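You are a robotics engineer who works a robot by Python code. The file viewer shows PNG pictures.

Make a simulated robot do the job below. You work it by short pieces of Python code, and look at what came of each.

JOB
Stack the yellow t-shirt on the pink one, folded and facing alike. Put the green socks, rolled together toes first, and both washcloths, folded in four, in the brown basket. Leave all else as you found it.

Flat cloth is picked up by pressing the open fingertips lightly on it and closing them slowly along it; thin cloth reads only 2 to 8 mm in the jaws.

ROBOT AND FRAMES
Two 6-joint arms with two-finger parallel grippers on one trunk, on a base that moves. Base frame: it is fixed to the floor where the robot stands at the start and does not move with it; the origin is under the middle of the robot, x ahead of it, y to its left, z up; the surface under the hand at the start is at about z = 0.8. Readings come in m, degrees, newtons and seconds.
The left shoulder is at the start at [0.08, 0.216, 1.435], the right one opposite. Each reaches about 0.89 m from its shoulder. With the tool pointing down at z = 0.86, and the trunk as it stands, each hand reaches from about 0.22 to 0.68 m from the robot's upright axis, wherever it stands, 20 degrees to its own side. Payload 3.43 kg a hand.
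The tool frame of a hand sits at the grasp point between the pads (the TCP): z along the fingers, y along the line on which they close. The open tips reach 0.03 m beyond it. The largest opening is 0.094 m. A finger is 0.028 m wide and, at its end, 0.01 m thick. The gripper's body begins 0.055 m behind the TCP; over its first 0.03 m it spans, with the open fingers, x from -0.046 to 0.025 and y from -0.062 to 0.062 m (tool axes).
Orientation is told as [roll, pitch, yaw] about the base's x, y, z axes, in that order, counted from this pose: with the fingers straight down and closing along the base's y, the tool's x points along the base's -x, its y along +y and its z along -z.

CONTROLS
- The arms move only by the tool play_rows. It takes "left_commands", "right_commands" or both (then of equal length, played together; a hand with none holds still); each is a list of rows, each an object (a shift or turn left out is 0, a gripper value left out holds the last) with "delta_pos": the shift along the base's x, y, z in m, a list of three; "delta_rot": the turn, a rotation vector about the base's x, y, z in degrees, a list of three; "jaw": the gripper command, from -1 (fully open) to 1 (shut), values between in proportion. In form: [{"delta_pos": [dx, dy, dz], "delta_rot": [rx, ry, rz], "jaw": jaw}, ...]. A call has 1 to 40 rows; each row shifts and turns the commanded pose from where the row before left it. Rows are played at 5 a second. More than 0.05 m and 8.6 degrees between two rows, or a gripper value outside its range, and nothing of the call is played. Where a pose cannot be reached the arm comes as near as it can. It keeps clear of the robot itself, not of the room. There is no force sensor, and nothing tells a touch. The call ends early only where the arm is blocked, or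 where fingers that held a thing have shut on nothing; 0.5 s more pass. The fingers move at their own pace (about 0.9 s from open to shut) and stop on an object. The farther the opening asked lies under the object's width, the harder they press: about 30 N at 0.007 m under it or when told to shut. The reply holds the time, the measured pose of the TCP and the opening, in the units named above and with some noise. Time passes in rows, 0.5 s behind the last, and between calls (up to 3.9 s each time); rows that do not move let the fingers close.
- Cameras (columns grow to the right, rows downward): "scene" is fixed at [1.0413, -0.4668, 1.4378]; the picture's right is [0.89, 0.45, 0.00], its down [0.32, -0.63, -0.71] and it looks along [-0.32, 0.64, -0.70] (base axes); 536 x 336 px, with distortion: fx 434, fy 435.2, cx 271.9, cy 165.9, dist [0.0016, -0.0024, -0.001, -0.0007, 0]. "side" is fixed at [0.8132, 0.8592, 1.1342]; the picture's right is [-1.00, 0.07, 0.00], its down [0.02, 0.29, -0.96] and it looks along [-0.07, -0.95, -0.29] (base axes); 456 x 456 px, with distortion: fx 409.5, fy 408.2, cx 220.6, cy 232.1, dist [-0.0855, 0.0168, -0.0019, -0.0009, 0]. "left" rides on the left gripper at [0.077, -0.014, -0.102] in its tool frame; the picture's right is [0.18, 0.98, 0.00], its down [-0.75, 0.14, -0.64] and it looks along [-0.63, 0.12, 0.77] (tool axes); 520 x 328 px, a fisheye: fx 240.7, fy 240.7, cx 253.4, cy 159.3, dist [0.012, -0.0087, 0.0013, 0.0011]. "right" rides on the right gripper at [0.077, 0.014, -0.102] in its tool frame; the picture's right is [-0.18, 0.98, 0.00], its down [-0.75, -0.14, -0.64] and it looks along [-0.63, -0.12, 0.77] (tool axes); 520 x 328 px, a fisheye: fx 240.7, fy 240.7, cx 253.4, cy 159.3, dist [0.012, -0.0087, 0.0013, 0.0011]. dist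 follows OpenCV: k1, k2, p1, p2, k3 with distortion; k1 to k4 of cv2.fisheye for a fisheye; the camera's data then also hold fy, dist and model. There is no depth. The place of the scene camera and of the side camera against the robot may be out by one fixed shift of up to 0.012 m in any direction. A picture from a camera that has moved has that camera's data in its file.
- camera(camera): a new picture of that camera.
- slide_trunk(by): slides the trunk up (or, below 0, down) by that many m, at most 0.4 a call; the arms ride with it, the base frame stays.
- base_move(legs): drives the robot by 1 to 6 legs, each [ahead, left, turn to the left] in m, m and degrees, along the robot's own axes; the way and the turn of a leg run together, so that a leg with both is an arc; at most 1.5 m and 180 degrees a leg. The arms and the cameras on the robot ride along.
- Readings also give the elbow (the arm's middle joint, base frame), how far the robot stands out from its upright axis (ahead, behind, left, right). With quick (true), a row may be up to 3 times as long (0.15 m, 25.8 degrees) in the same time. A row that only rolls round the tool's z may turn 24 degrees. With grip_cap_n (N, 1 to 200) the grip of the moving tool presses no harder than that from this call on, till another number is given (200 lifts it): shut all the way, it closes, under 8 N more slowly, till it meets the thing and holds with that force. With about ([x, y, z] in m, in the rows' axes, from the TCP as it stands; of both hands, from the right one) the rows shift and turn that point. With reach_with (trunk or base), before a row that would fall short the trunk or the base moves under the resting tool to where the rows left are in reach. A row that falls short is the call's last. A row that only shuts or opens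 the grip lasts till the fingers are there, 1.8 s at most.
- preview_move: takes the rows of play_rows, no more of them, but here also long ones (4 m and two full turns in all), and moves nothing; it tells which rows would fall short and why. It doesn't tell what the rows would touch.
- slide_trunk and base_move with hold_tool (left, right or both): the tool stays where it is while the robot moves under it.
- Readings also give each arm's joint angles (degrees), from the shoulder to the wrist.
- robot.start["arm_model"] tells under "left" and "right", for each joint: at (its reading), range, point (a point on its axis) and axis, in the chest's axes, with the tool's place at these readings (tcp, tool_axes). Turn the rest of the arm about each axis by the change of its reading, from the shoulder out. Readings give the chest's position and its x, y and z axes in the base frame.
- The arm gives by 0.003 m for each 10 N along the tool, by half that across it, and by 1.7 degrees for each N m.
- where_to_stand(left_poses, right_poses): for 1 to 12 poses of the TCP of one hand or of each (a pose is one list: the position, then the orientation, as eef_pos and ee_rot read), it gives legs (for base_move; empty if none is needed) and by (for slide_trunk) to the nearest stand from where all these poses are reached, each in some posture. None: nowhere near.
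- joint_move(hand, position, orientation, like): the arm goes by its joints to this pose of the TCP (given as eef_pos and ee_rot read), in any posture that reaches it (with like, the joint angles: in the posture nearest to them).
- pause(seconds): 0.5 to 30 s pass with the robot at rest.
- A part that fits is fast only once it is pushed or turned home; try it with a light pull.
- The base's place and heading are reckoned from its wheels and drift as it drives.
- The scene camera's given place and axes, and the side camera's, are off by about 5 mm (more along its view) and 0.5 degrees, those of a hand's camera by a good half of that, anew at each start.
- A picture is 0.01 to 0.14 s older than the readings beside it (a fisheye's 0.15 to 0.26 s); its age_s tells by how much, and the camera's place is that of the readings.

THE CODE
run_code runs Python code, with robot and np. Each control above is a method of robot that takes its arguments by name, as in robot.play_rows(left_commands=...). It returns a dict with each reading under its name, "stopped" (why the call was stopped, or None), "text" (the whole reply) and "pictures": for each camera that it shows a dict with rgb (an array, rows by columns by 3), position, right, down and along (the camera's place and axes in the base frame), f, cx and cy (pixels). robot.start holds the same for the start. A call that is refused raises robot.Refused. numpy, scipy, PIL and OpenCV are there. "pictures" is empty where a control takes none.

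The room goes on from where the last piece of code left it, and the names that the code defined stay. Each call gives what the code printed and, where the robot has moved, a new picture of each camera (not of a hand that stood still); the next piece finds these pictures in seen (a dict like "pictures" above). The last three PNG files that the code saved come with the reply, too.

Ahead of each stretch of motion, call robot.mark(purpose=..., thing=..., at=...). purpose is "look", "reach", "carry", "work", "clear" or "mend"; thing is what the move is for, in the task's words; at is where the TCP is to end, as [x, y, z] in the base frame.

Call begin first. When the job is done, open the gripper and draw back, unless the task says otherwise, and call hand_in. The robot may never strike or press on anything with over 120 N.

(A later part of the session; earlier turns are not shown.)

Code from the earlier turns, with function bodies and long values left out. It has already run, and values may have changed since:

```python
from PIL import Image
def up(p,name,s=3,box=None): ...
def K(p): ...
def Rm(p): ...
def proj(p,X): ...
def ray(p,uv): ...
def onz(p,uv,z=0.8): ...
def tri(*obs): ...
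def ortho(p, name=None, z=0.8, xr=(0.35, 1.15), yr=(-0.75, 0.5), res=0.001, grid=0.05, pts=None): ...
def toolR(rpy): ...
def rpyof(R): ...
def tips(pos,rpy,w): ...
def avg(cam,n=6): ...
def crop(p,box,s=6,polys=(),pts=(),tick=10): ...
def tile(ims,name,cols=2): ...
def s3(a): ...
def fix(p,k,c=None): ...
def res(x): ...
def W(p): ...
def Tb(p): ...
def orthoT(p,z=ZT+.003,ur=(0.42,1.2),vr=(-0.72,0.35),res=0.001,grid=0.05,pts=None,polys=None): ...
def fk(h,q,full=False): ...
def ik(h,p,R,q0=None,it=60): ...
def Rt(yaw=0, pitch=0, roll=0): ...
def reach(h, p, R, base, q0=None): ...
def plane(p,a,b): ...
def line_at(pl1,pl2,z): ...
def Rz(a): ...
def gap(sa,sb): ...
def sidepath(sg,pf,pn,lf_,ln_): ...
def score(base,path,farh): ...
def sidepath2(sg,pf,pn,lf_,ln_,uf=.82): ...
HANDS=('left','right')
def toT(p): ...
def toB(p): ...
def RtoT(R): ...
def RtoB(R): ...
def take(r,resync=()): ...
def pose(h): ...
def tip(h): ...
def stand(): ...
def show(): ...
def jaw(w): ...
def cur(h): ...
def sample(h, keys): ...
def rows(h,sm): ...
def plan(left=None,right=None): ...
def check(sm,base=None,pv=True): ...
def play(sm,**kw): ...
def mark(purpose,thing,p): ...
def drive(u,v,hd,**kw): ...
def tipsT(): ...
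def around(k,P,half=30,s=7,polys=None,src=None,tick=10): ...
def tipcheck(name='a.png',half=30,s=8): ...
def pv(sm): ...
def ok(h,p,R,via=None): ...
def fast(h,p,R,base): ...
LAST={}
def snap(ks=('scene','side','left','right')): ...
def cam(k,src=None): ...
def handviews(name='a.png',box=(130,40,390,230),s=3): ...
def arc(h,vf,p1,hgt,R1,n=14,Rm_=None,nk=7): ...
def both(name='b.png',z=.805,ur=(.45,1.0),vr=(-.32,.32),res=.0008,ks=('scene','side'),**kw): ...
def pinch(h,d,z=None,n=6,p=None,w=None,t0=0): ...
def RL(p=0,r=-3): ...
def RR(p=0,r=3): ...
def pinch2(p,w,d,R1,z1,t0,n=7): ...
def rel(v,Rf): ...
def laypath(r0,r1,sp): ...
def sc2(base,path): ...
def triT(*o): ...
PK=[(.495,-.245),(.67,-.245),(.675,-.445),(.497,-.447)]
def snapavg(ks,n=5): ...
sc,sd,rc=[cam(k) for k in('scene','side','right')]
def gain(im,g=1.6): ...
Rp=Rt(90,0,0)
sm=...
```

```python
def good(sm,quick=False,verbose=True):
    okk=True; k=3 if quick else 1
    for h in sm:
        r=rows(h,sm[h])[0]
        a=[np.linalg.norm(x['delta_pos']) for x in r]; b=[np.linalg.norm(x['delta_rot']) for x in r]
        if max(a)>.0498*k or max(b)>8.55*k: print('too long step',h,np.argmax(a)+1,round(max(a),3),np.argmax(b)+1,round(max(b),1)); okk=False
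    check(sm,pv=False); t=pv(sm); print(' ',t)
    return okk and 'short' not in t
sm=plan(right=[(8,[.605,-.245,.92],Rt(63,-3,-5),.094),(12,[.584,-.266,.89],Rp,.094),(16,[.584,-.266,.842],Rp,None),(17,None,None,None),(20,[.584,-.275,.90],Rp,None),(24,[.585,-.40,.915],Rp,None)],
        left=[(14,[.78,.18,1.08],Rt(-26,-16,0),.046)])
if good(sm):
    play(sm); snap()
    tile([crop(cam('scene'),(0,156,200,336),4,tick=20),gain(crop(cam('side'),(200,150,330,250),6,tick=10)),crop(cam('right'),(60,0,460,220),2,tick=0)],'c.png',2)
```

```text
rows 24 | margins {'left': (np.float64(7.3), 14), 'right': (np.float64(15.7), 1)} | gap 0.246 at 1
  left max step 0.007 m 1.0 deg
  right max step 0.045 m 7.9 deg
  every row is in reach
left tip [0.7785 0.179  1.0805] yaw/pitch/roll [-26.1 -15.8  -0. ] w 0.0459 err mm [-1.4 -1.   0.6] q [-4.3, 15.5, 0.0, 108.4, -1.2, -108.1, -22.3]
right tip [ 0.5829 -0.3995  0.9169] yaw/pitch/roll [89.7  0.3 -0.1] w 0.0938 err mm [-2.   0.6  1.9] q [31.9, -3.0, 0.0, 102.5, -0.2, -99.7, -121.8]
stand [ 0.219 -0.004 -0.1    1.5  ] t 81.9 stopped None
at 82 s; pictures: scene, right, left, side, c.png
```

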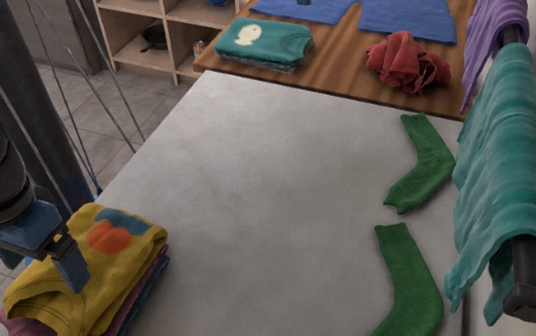

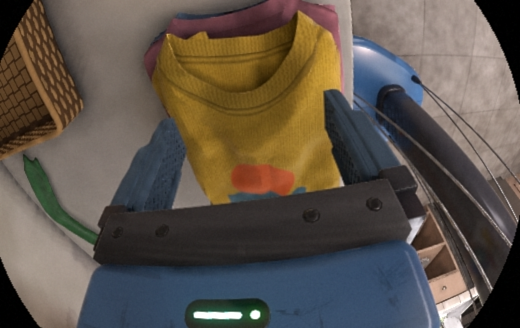

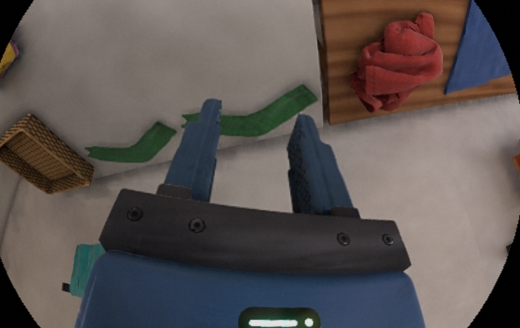

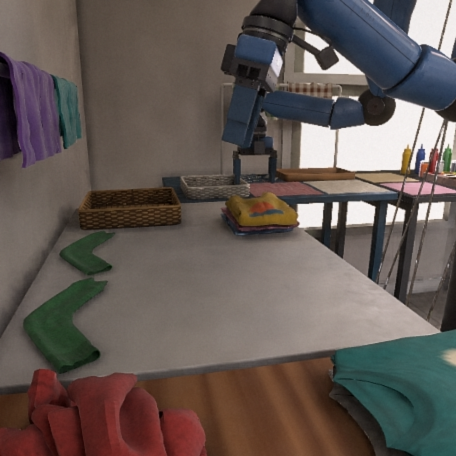

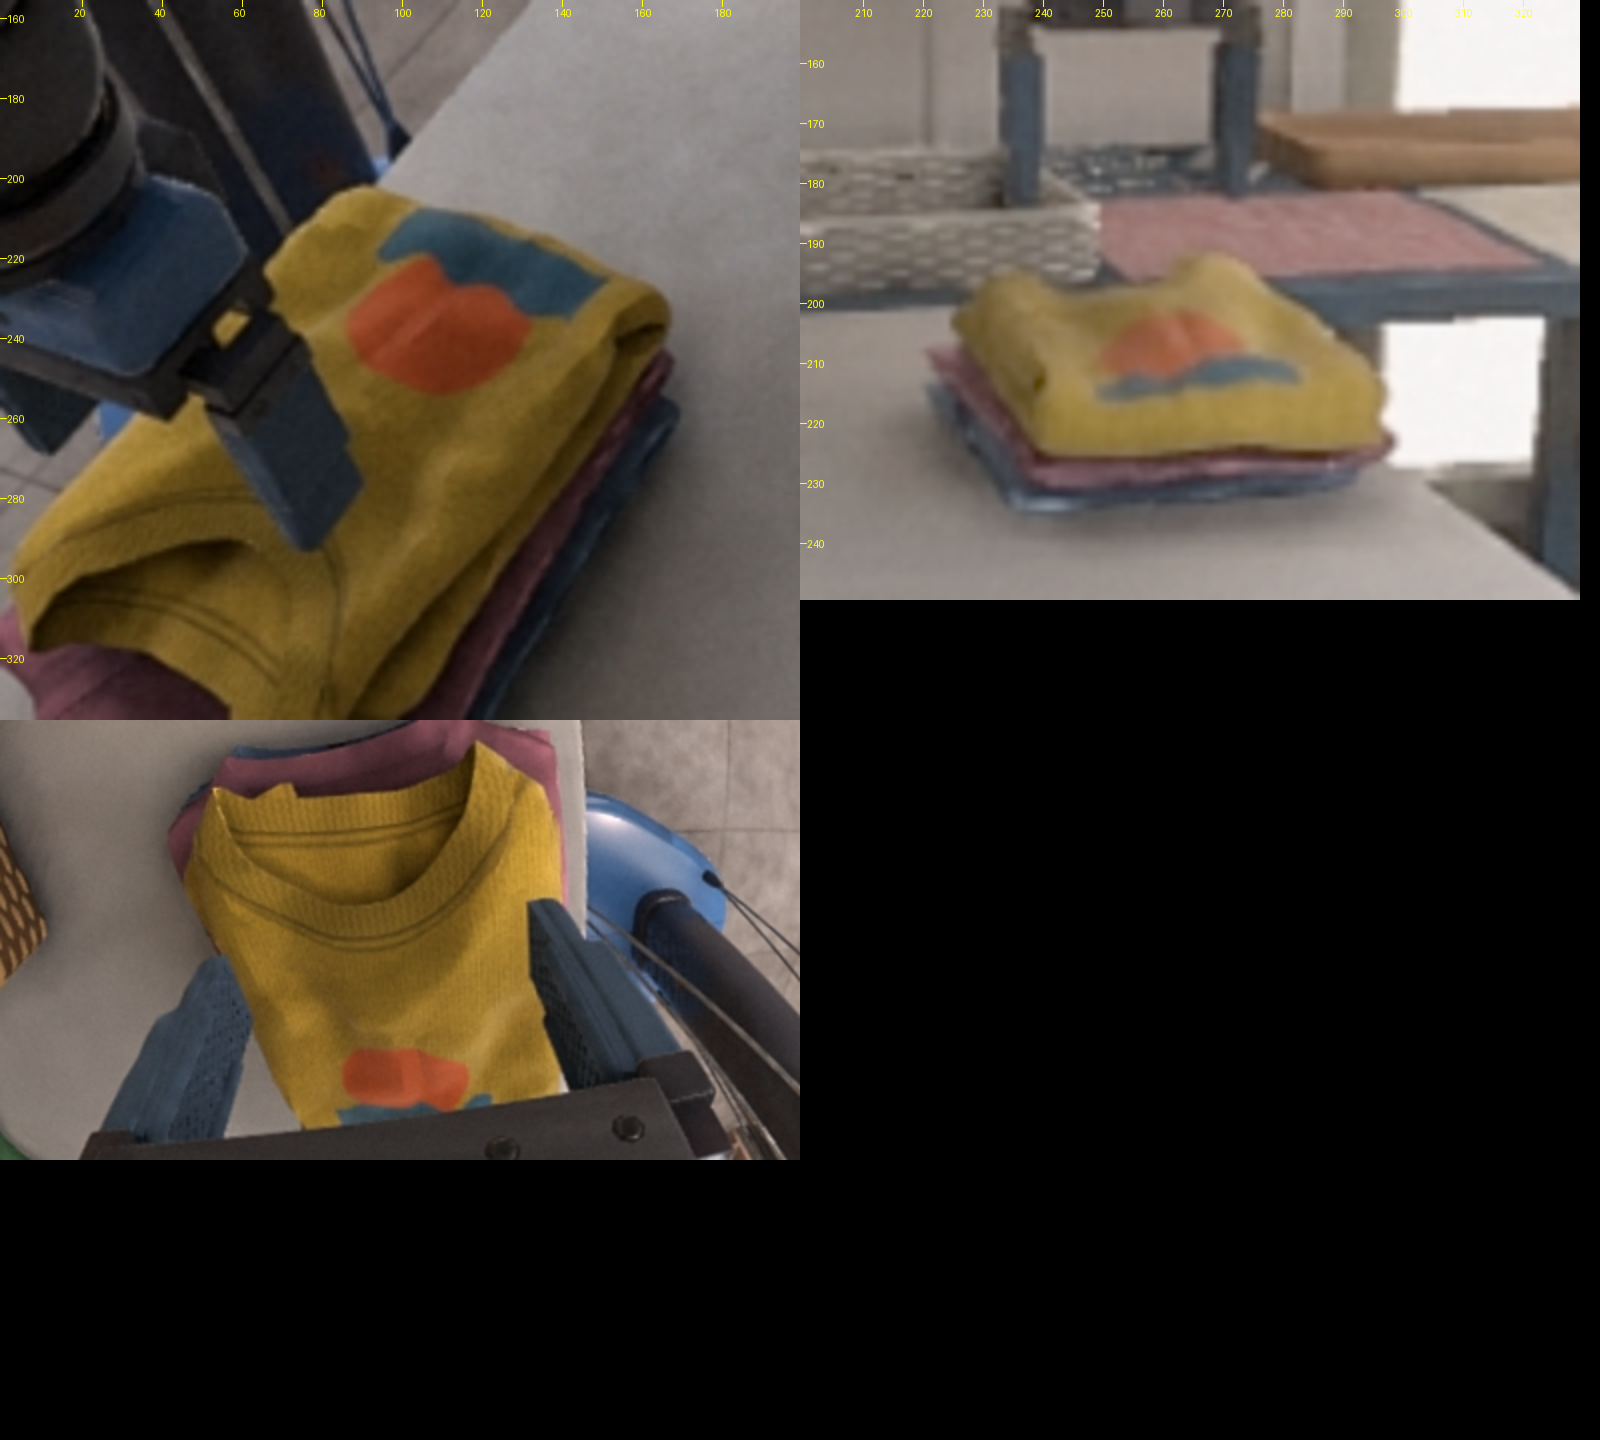

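```python
sm=plan(right=[(2,[.586,-.412,.892],Rp,None),(6,[.586,-.412,.841],Rp,None),(7,None,None,None),(10,[.59,-.405,.91],Rp,None),(17,[.69,-.29,1.02],Rt(34,-9,0),.07),(25,[.78,-.165,1.08],Rt(-26,-16,0),.046)])
if good(sm):
    mark('work','yellow t-shirt',[.586,-.412,.841]); play({'right':sm['right'][:10]})
    mark('reach','green socks',[.78,-.165,1.08]); play({'right':sm['right'][10:]}); snapavg(('scene','side','right','left'),3)
    tile([crop(cam('scene'),(0,156,200,336),4,tick=20),gain(crop(cam('side'),(200,150,330,250),6,tick=10))],'c.png',2)
    tile([orthoT(cam(k),z=.803,ur=(.78,1.18),vr=(-.7,.3),res=.0007) for k in ('right','left')],'a.png',1)
```

```text
rows 25 | margins {'right': (np.float64(5.5), 21)} | gap 0.207 at 25
  right max step 0.031 m 8.1 deg
  every row is in reach
left tip [0.7786 0.1789 1.0805] yaw/pitch/roll [-26.1 -15.8  -0. ] w 0.0459 err mm [-1.3 -1.   0.6] q [-4.3, 15.5, 0.0, 108.4, -1.2, -108.1, -22.3]
right tip [ 0.5882 -0.4041  0.9117] yaw/pitch/roll [89.7  0.3 -0.2] w 0.0938 err mm [-1.6  1.   1.7] q [32.1, -2.0, 0.0, 100.5, -0.3, -98.6, -121.9]
stand [ 0.219 -0.004 -0.1    1.5  ] t 84.4 stopped None
left tip [0.7787 0.1789 1.0804] yaw/pitch/roll [-26.1 -15.8  -0. ] w 0.0459 err mm [-1.2 -1.1  0.5] q [-4.3, 15.5, 0.0, 108.4, -1.2, -108.1, -22.3]
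right tip [ 0.7791 -0.164   1.0817] yaw/pitch/roll [-26.2 -16.    0.3] w 0.0459 err mm [-0.9  0.9  1.7] q [-7.7, 15.9, 0.0, 107.9, -2.0, -107.9, 33.0]
stand [ 0.219 -0.004 -0.1    1.5  ] t 88.0 stopped None
at 88 s; pictures: scene, right, side, c.png, a.png
```

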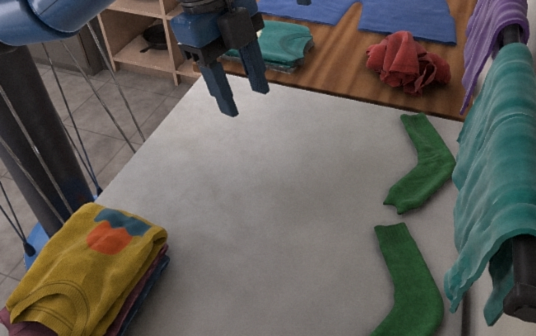

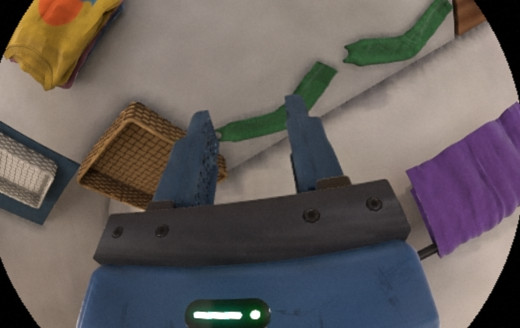

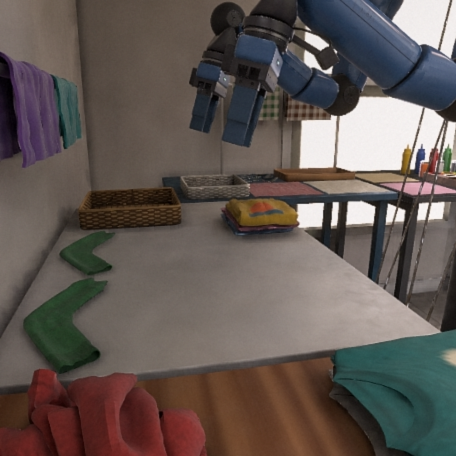

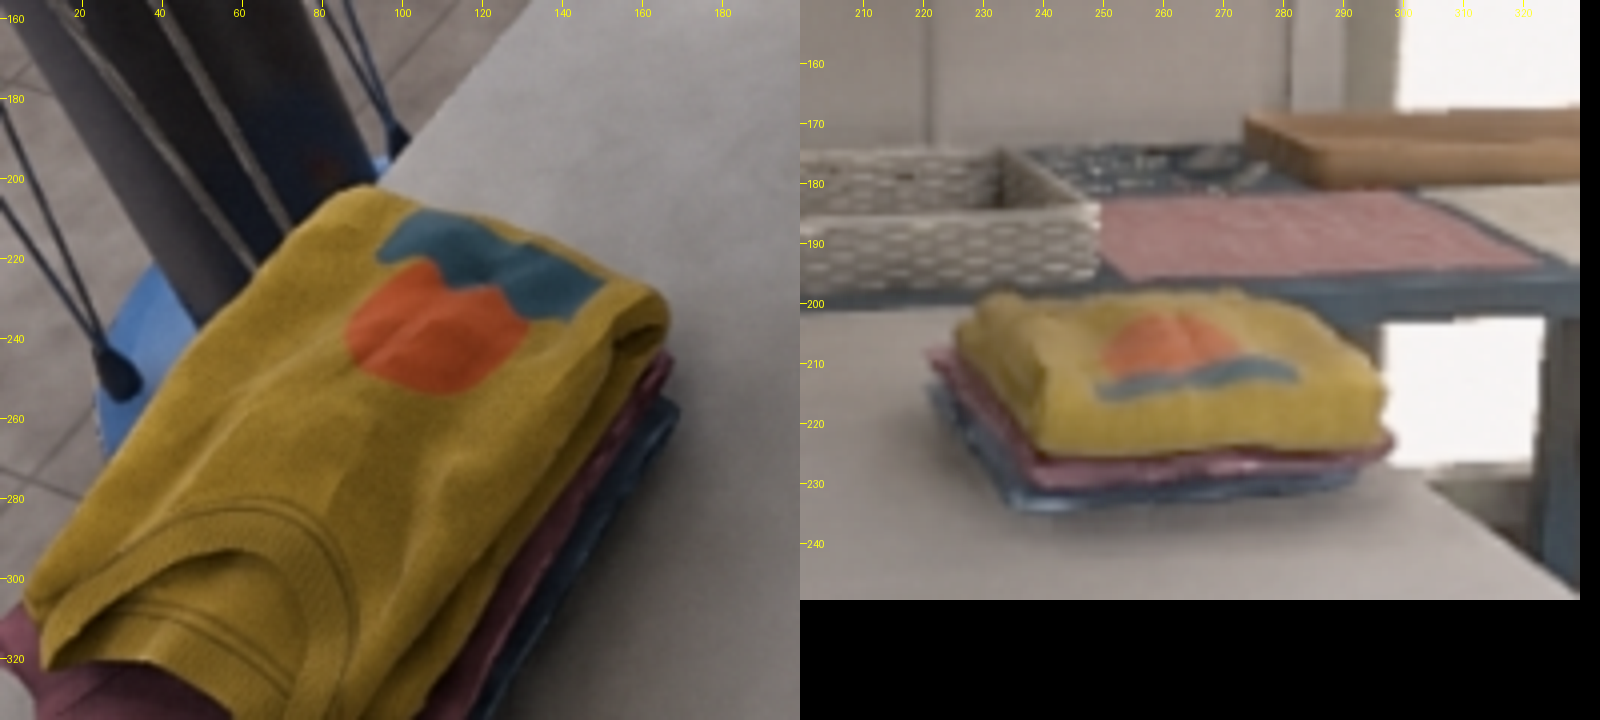

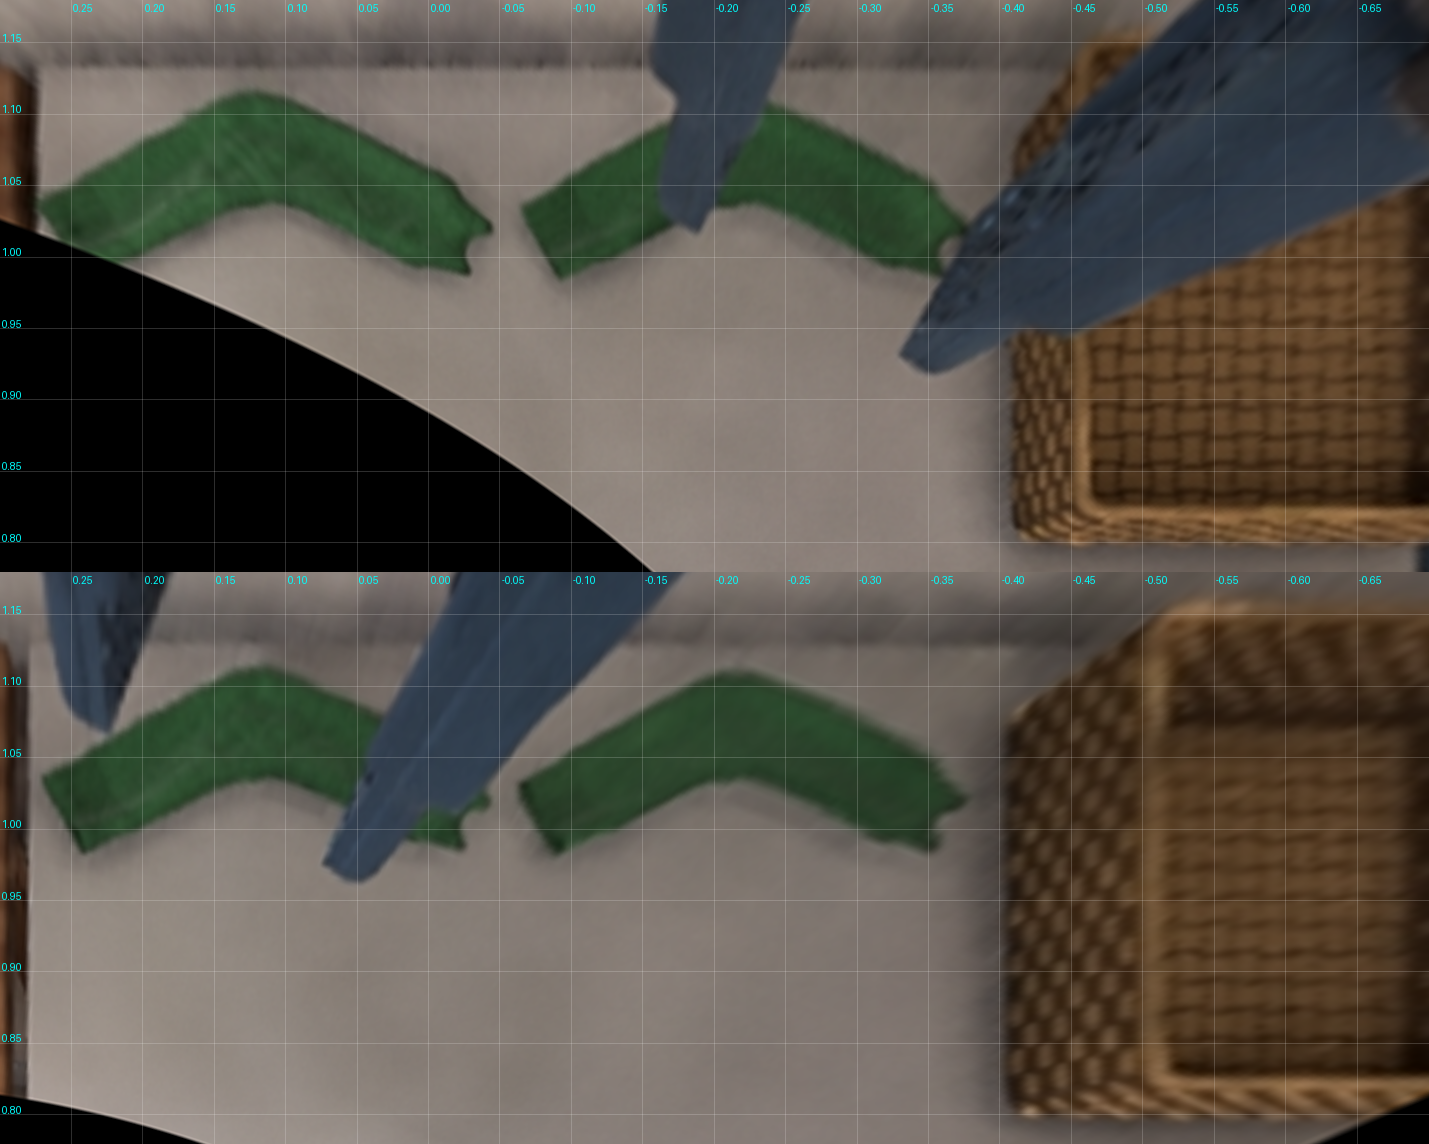

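```python
sc,sd,rc,lc=[cam(k) for k in('scene','side','right','left')]
HI1={k:cam(k) for k in LAST}
tile([crop(rc,(60,90,240,220),5,tick=20),crop(rc,(380,90,520,280),4,tick=20),crop(lc,(0,100,120,310),4,tick=20),gain(crop(sd,(70,175,200,240),7,tick=10))],'a.png')
mark('reach','green socks',[.84,-.34,.87])
r=drive(.278,-.18,0)
snap()
A_=[(.988,-.026),(1.007,-.023),(1.018,-.040),(1.055,-.01),(1.113,.12),(1.035,.27),(.983,.242),(1.036,.115)]
B_=[(a,b-.334) for a,b in A_]
tile([orthoT(cam(k),z=.803,ur=(.85,1.18),vr=(-.5,.3),res=.0007,polys=[A_,B_]) for k in ('right','left')],'b.png',1)
tipcheck('c.png',half=25,s=8)
```

```text
left tip [8.3830e-01 9.0000e-04 1.0805e+00] yaw/pitch/roll [-26.2 -15.8   0.1] w 0.0459 err mm [0. 0. 0.] q [-4.3, 15.6, 0.0, 108.3, -1.2, -108.1, -22.3]
right tip [ 0.8375 -0.3421  1.0808] yaw/pitch/roll [-26.1 -16.1   0.4] w 0.0459 err mm [0. 0. 0.] q [-7.7, 15.8, 0.0, 108.0, -1.9, -107.9, 32.8]
stand [ 0.278 -0.183 -0.2    1.5  ] t 90.1 stopped None
at 90 s; pictures: scene, right, left, side, a.png, b.png, c.png
```

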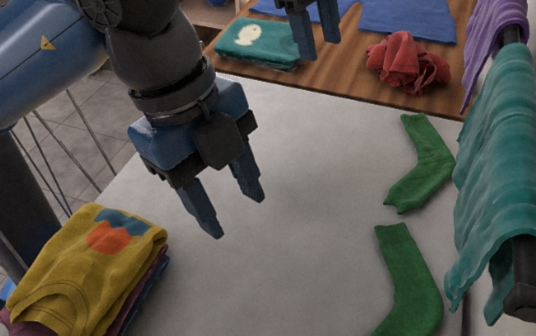

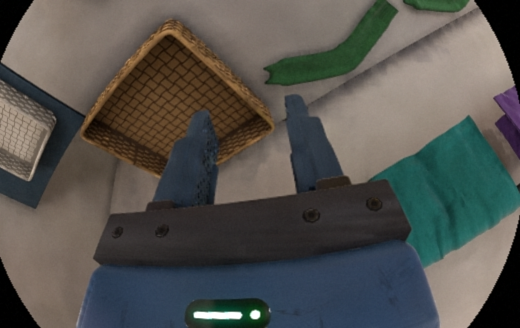

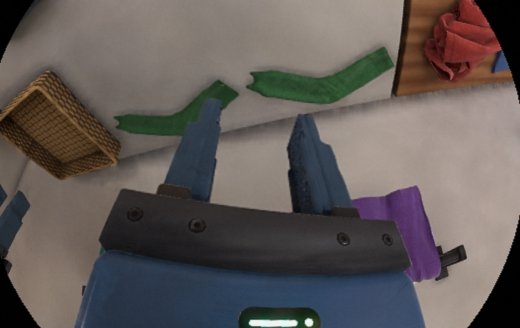

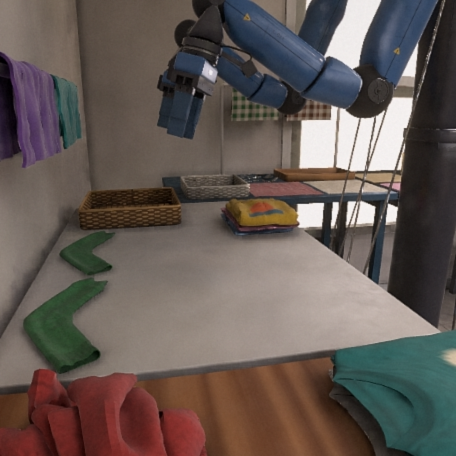

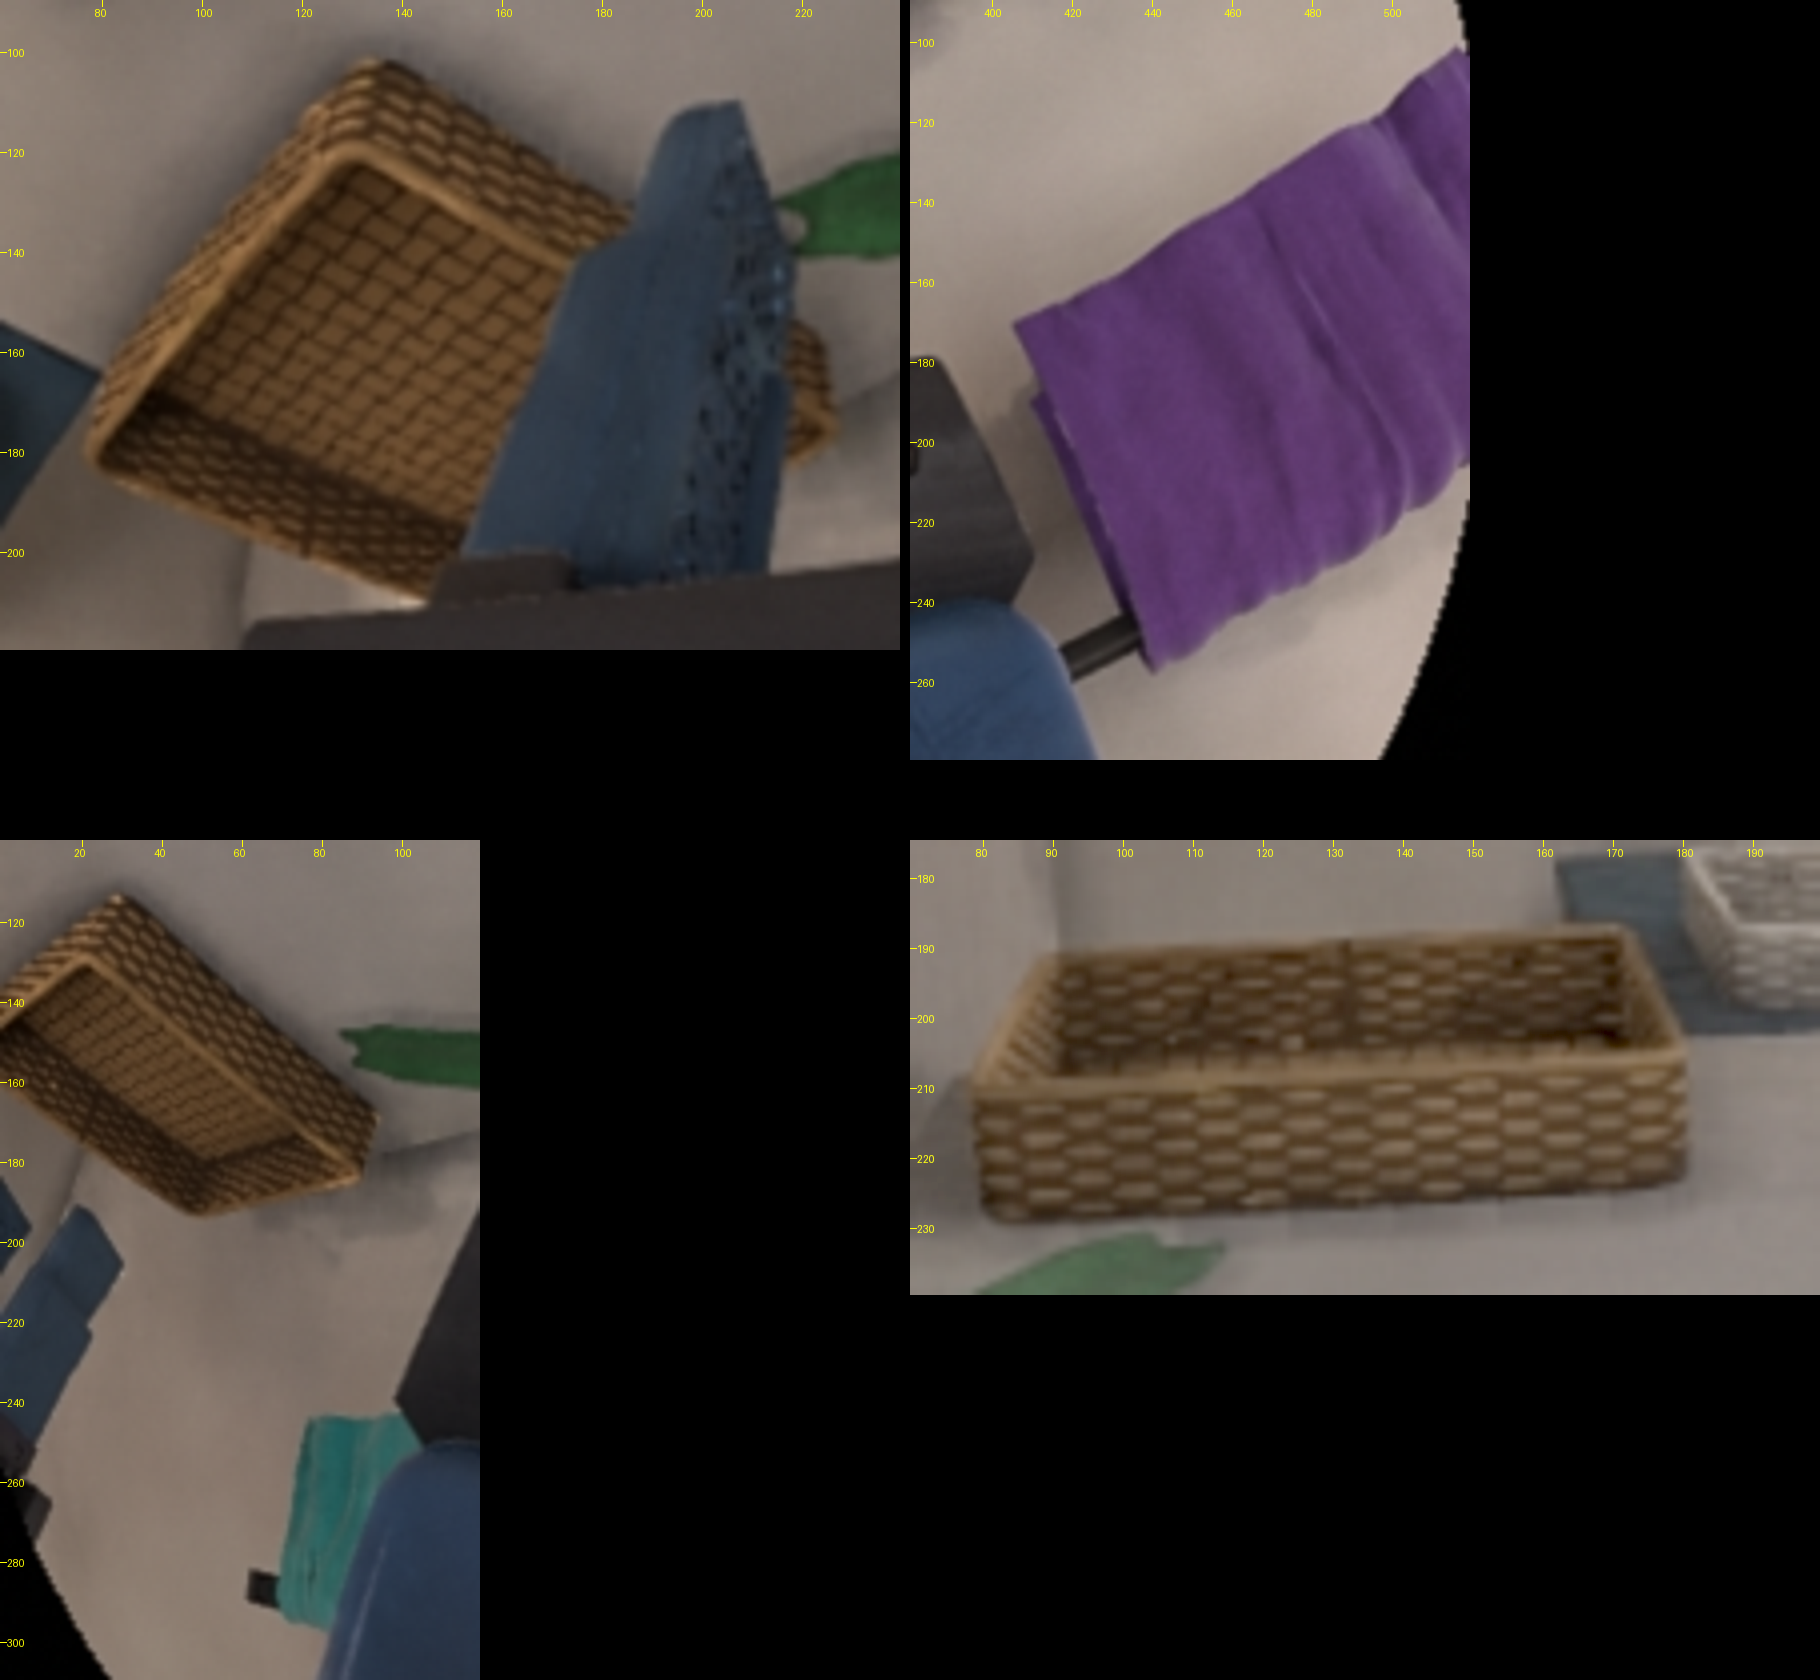

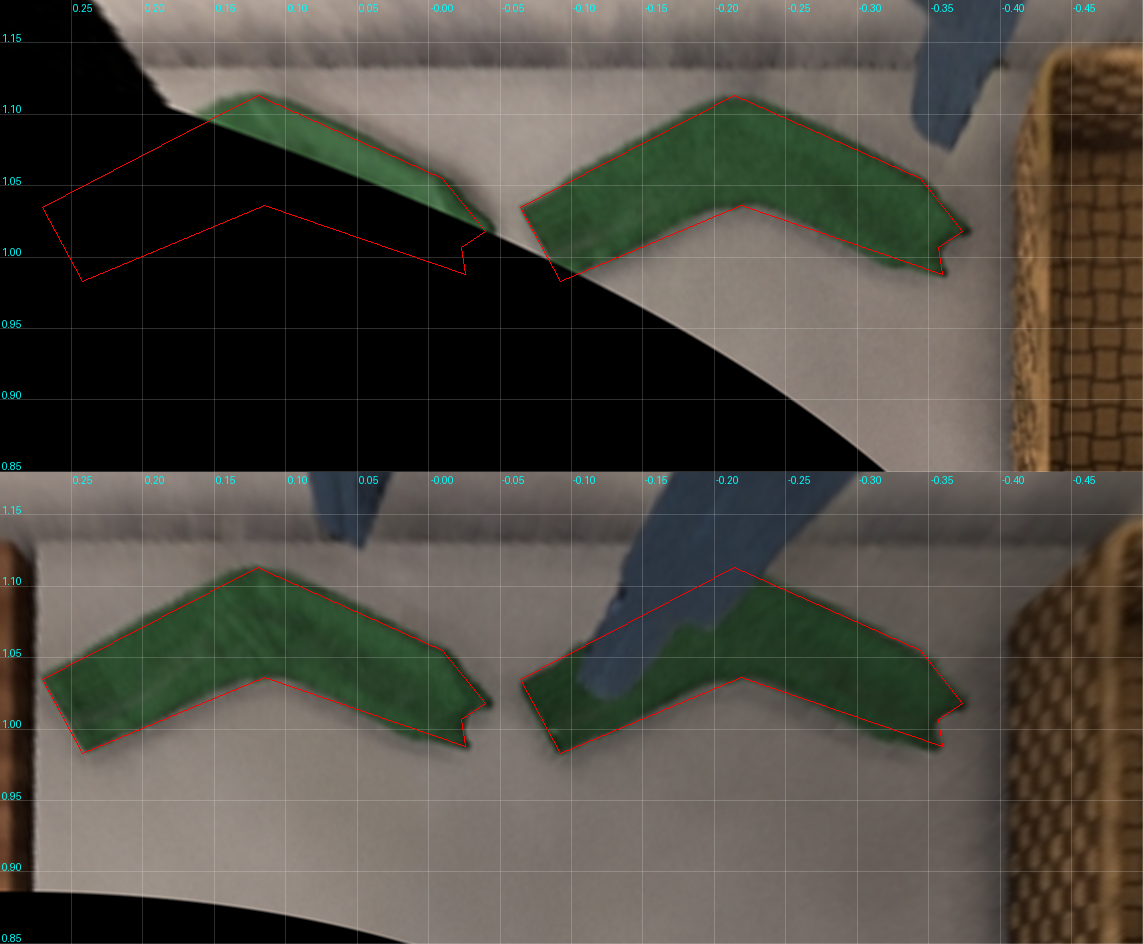

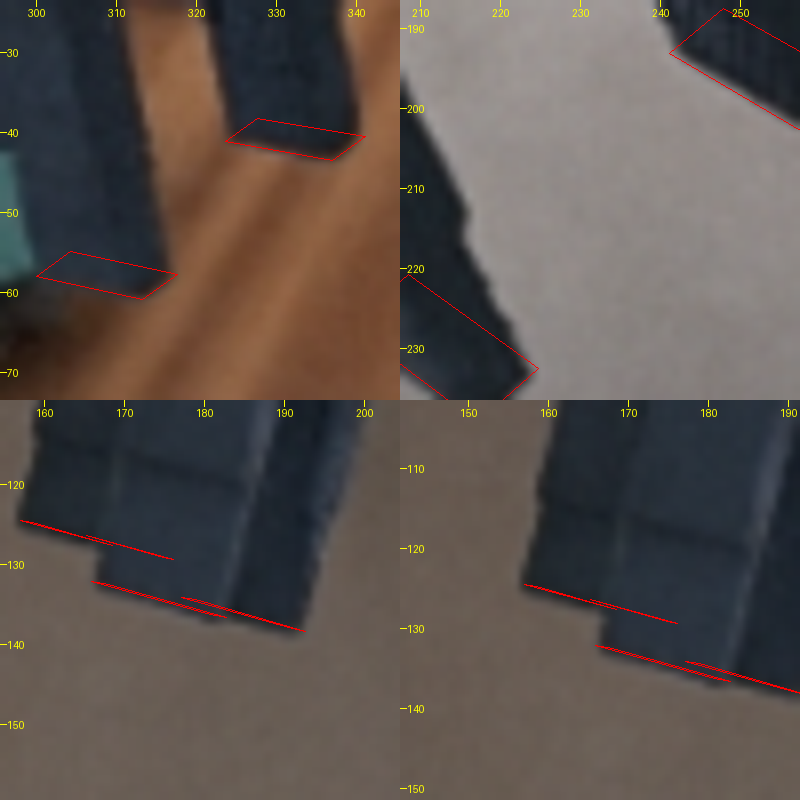

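```python
snapavg(('right','left'),3); HI2={k:cam(k) for k in LAST}
r1,l1,sd,sc=HI1['right'],HI1['left'],HI1['side'],HI1['scene']; r2,l2=HI2['right'],HI2['left']
print('rim near-left',triT((r1,(130,120)),(sd,(179,205.5)),(l1,(22,129))))
print('rim near-right',triT((r1,(78,181)),(sd,(171,187.5)),(r2,(83,135))))
print('rim far-left',triT((r1,(225,176)),(sd,(80,209.5)),(l1,(88,183)),(r2,(273,127))))
print('rim far-right',triT((sd,(90,191.5)),(l1,(49,192)),(l2,(62,178))))
tile([gain(crop(r2,(350,70,520,290),4,tick=20),1.3),gain(crop(l2,(340,170,490,300),6,tick=20),1.3)],'a.png')
for cz in (1.32,1.29,1.26):
    b=stand()[:3]+(cz,)
    for ln in (6,10,14):
        R=Rz(-26)@Rt(0,-ln)
        print(cz,ln,[round(fast(h,np.array(p)-.03*R[:,2],R,b)[0],1) for h,p in(('left',[1.018,0,.8]),('right',[1.018,-.336,.8]))])
```

```text
rim near-left (array([ 0.807, -0.416,  0.854]), [0.0016, 0.0009, 0.0008])
rim near-right (array([ 0.807, -0.691,  0.855]), [0.0017, 0.0003, 0.0018])
rim far-left (array([ 1.083, -0.417,  0.855]), [0.001, 0.0024, 0.0032, 0.0022])
rim far-right (array([ 1.084, -0.681,  0.853]), [0.0028, 0.0036, 0.0023])
1.32 6 [np.float64(-7.6), np.float64(-10.0)]
1.32 10 [np.float64(-1.3), np.float64(-4.3)]
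1.32 14 [np.float64(4.5), np.float64(1.0)]
1.29 6 [np.float64(-1.7), np.float64(-4.2)]
1.29 10 [np.float64(4.7), np.float64(1.7)]
1.29 14 [np.float64(10.7), np.float64(7.2)]
1.26 6 [np.float64(3.6), np.float64(1.1)]
1.26 10 [np.float64(10.2), np.float64(7.1)]
1.26 14 [np.float64(16.4), np.float64(12.8)]
at 90 s; pictures: a.png
```

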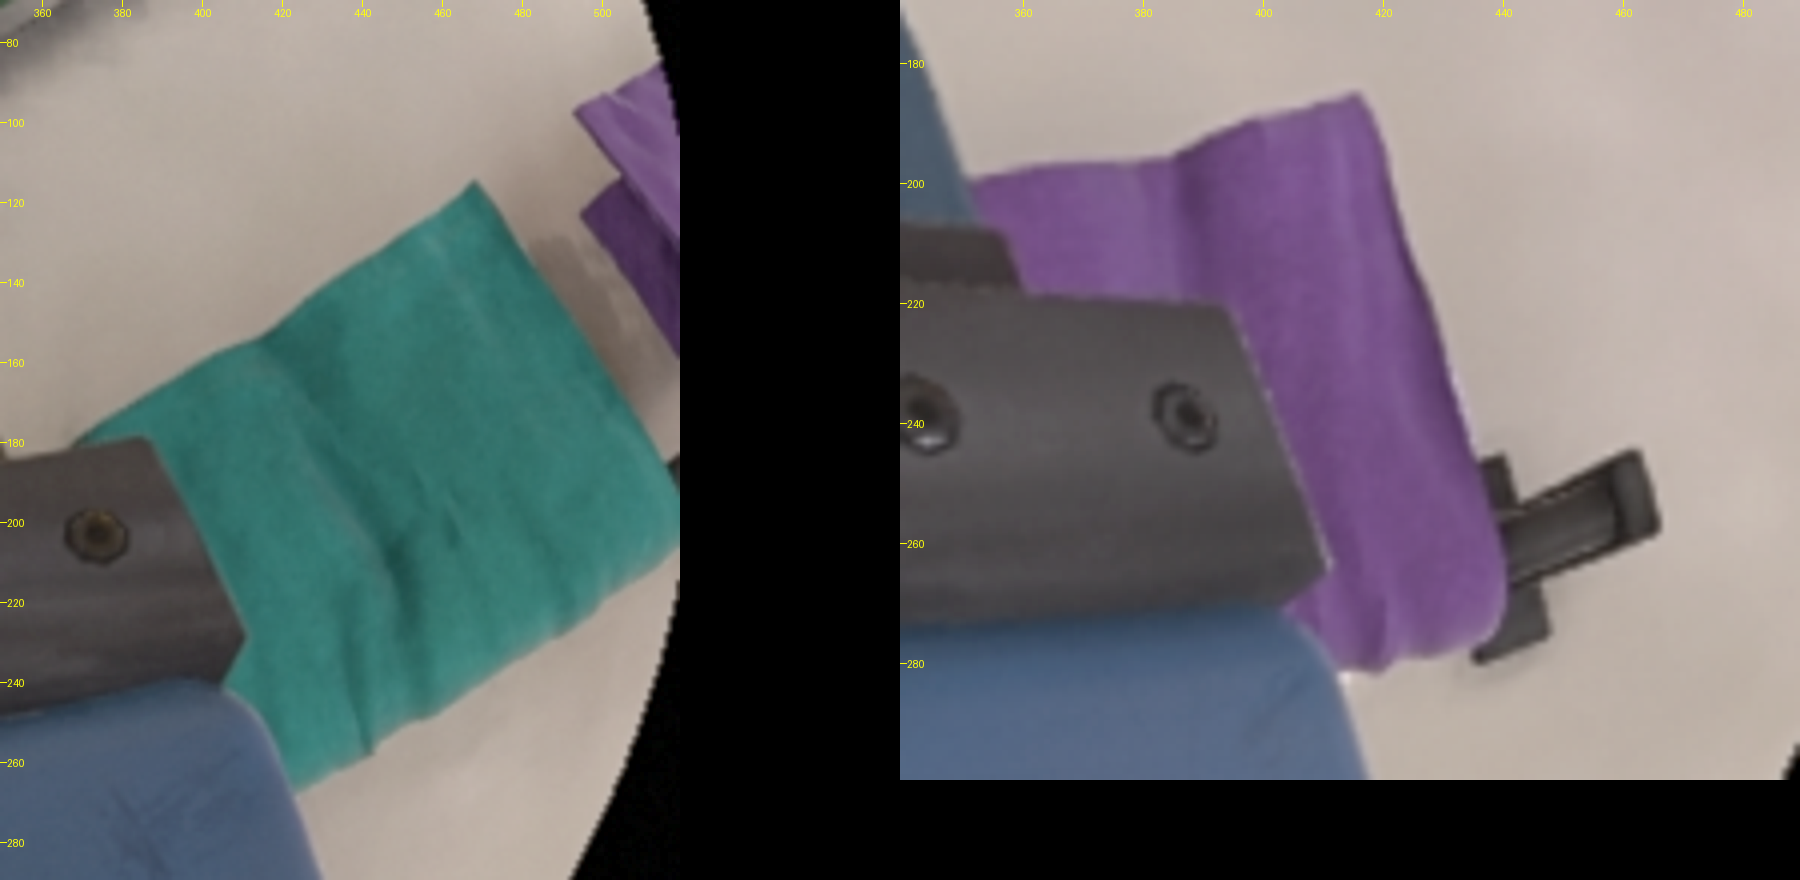

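```python
mark('reach','green socks',[1.017,-.338,.802])
take(robot.slide_trunk(by=-0.24),HANDS); show()
Rs=Rz(-27)@Rt(0,-10,4); dS=np.array([.454,.891,0])
gA=np.array([1.017,-.0035,.802]); gB=np.array([1.017,-.3385,.802])
def app(g): return [(5,g+[-.04,0,.038],Rs,.048),(8,g+[-.002,0,.022],Rs,.048),(11,g,Rs,.048)]+pinch2(g,.048,dS*.018,None,.8025,11,n=8)
sm=plan(left=app(gA),right=app(gB))
if good(sm):
    play(sm); snap(); handviews(box=(110,10,410,200),s=3)
    tile([gain(crop(cam('side'),(40,215,140,315),7,tick=0)),gain(crop(cam('scene'),(360,130,470,240),7,tick=0))],'b.png')
```

```text
left tip [0.8375 0.0037 0.8411] yaw/pitch/roll [-26.1 -15.8  -0. ] w 0.0459 err mm [0. 0. 0.] q [-4.2, 15.6, 0.0, 108.3, -1.2, -108.1, -22.3]
right tip [ 0.837  -0.3399  0.8421] yaw/pitch/roll [-26.  -16.1   0.3] w 0.0459 err mm [0. 0. 0.] q [-7.6, 15.9, 0.0, 108.0, -1.9, -107.9, 32.8]
stand [ 0.277 -0.18  -0.2    1.26 ] t 93.6 stopped None
rows 21 | margins {'left': (np.float64(8.7), 1), 'right': (np.float64(6.9), 19)} | gap 0.198 at 6
  left max step 0.036 m 1.1 deg
  right max step 0.036 m 1.1 deg
  every row is in reach
left tip [1.0248 0.0114 0.8042] yaw/pitch/roll [-27.3 -10.6  -1.2] w 0.0034 err mm [-0.3 -1.   1.7] q [-1.6, 51.6, 0.0, 39.7, 1.0, -80.8, -25.6]
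right tip [ 1.0249 -0.3233  0.8051] yaw/pitch/roll [-27.4 -11.   -1. ] w 0.0031 err mm [-0.4 -0.8  2.5] q [-7.1, 53.0, 0.0, 37.2, -2.4, -79.5, 34.6]
stand [ 0.276 -0.18  -0.2    1.26 ] t 98.0 stopped None
at 98 s; pictures: scene, right, left, side, a.png, b.png
```

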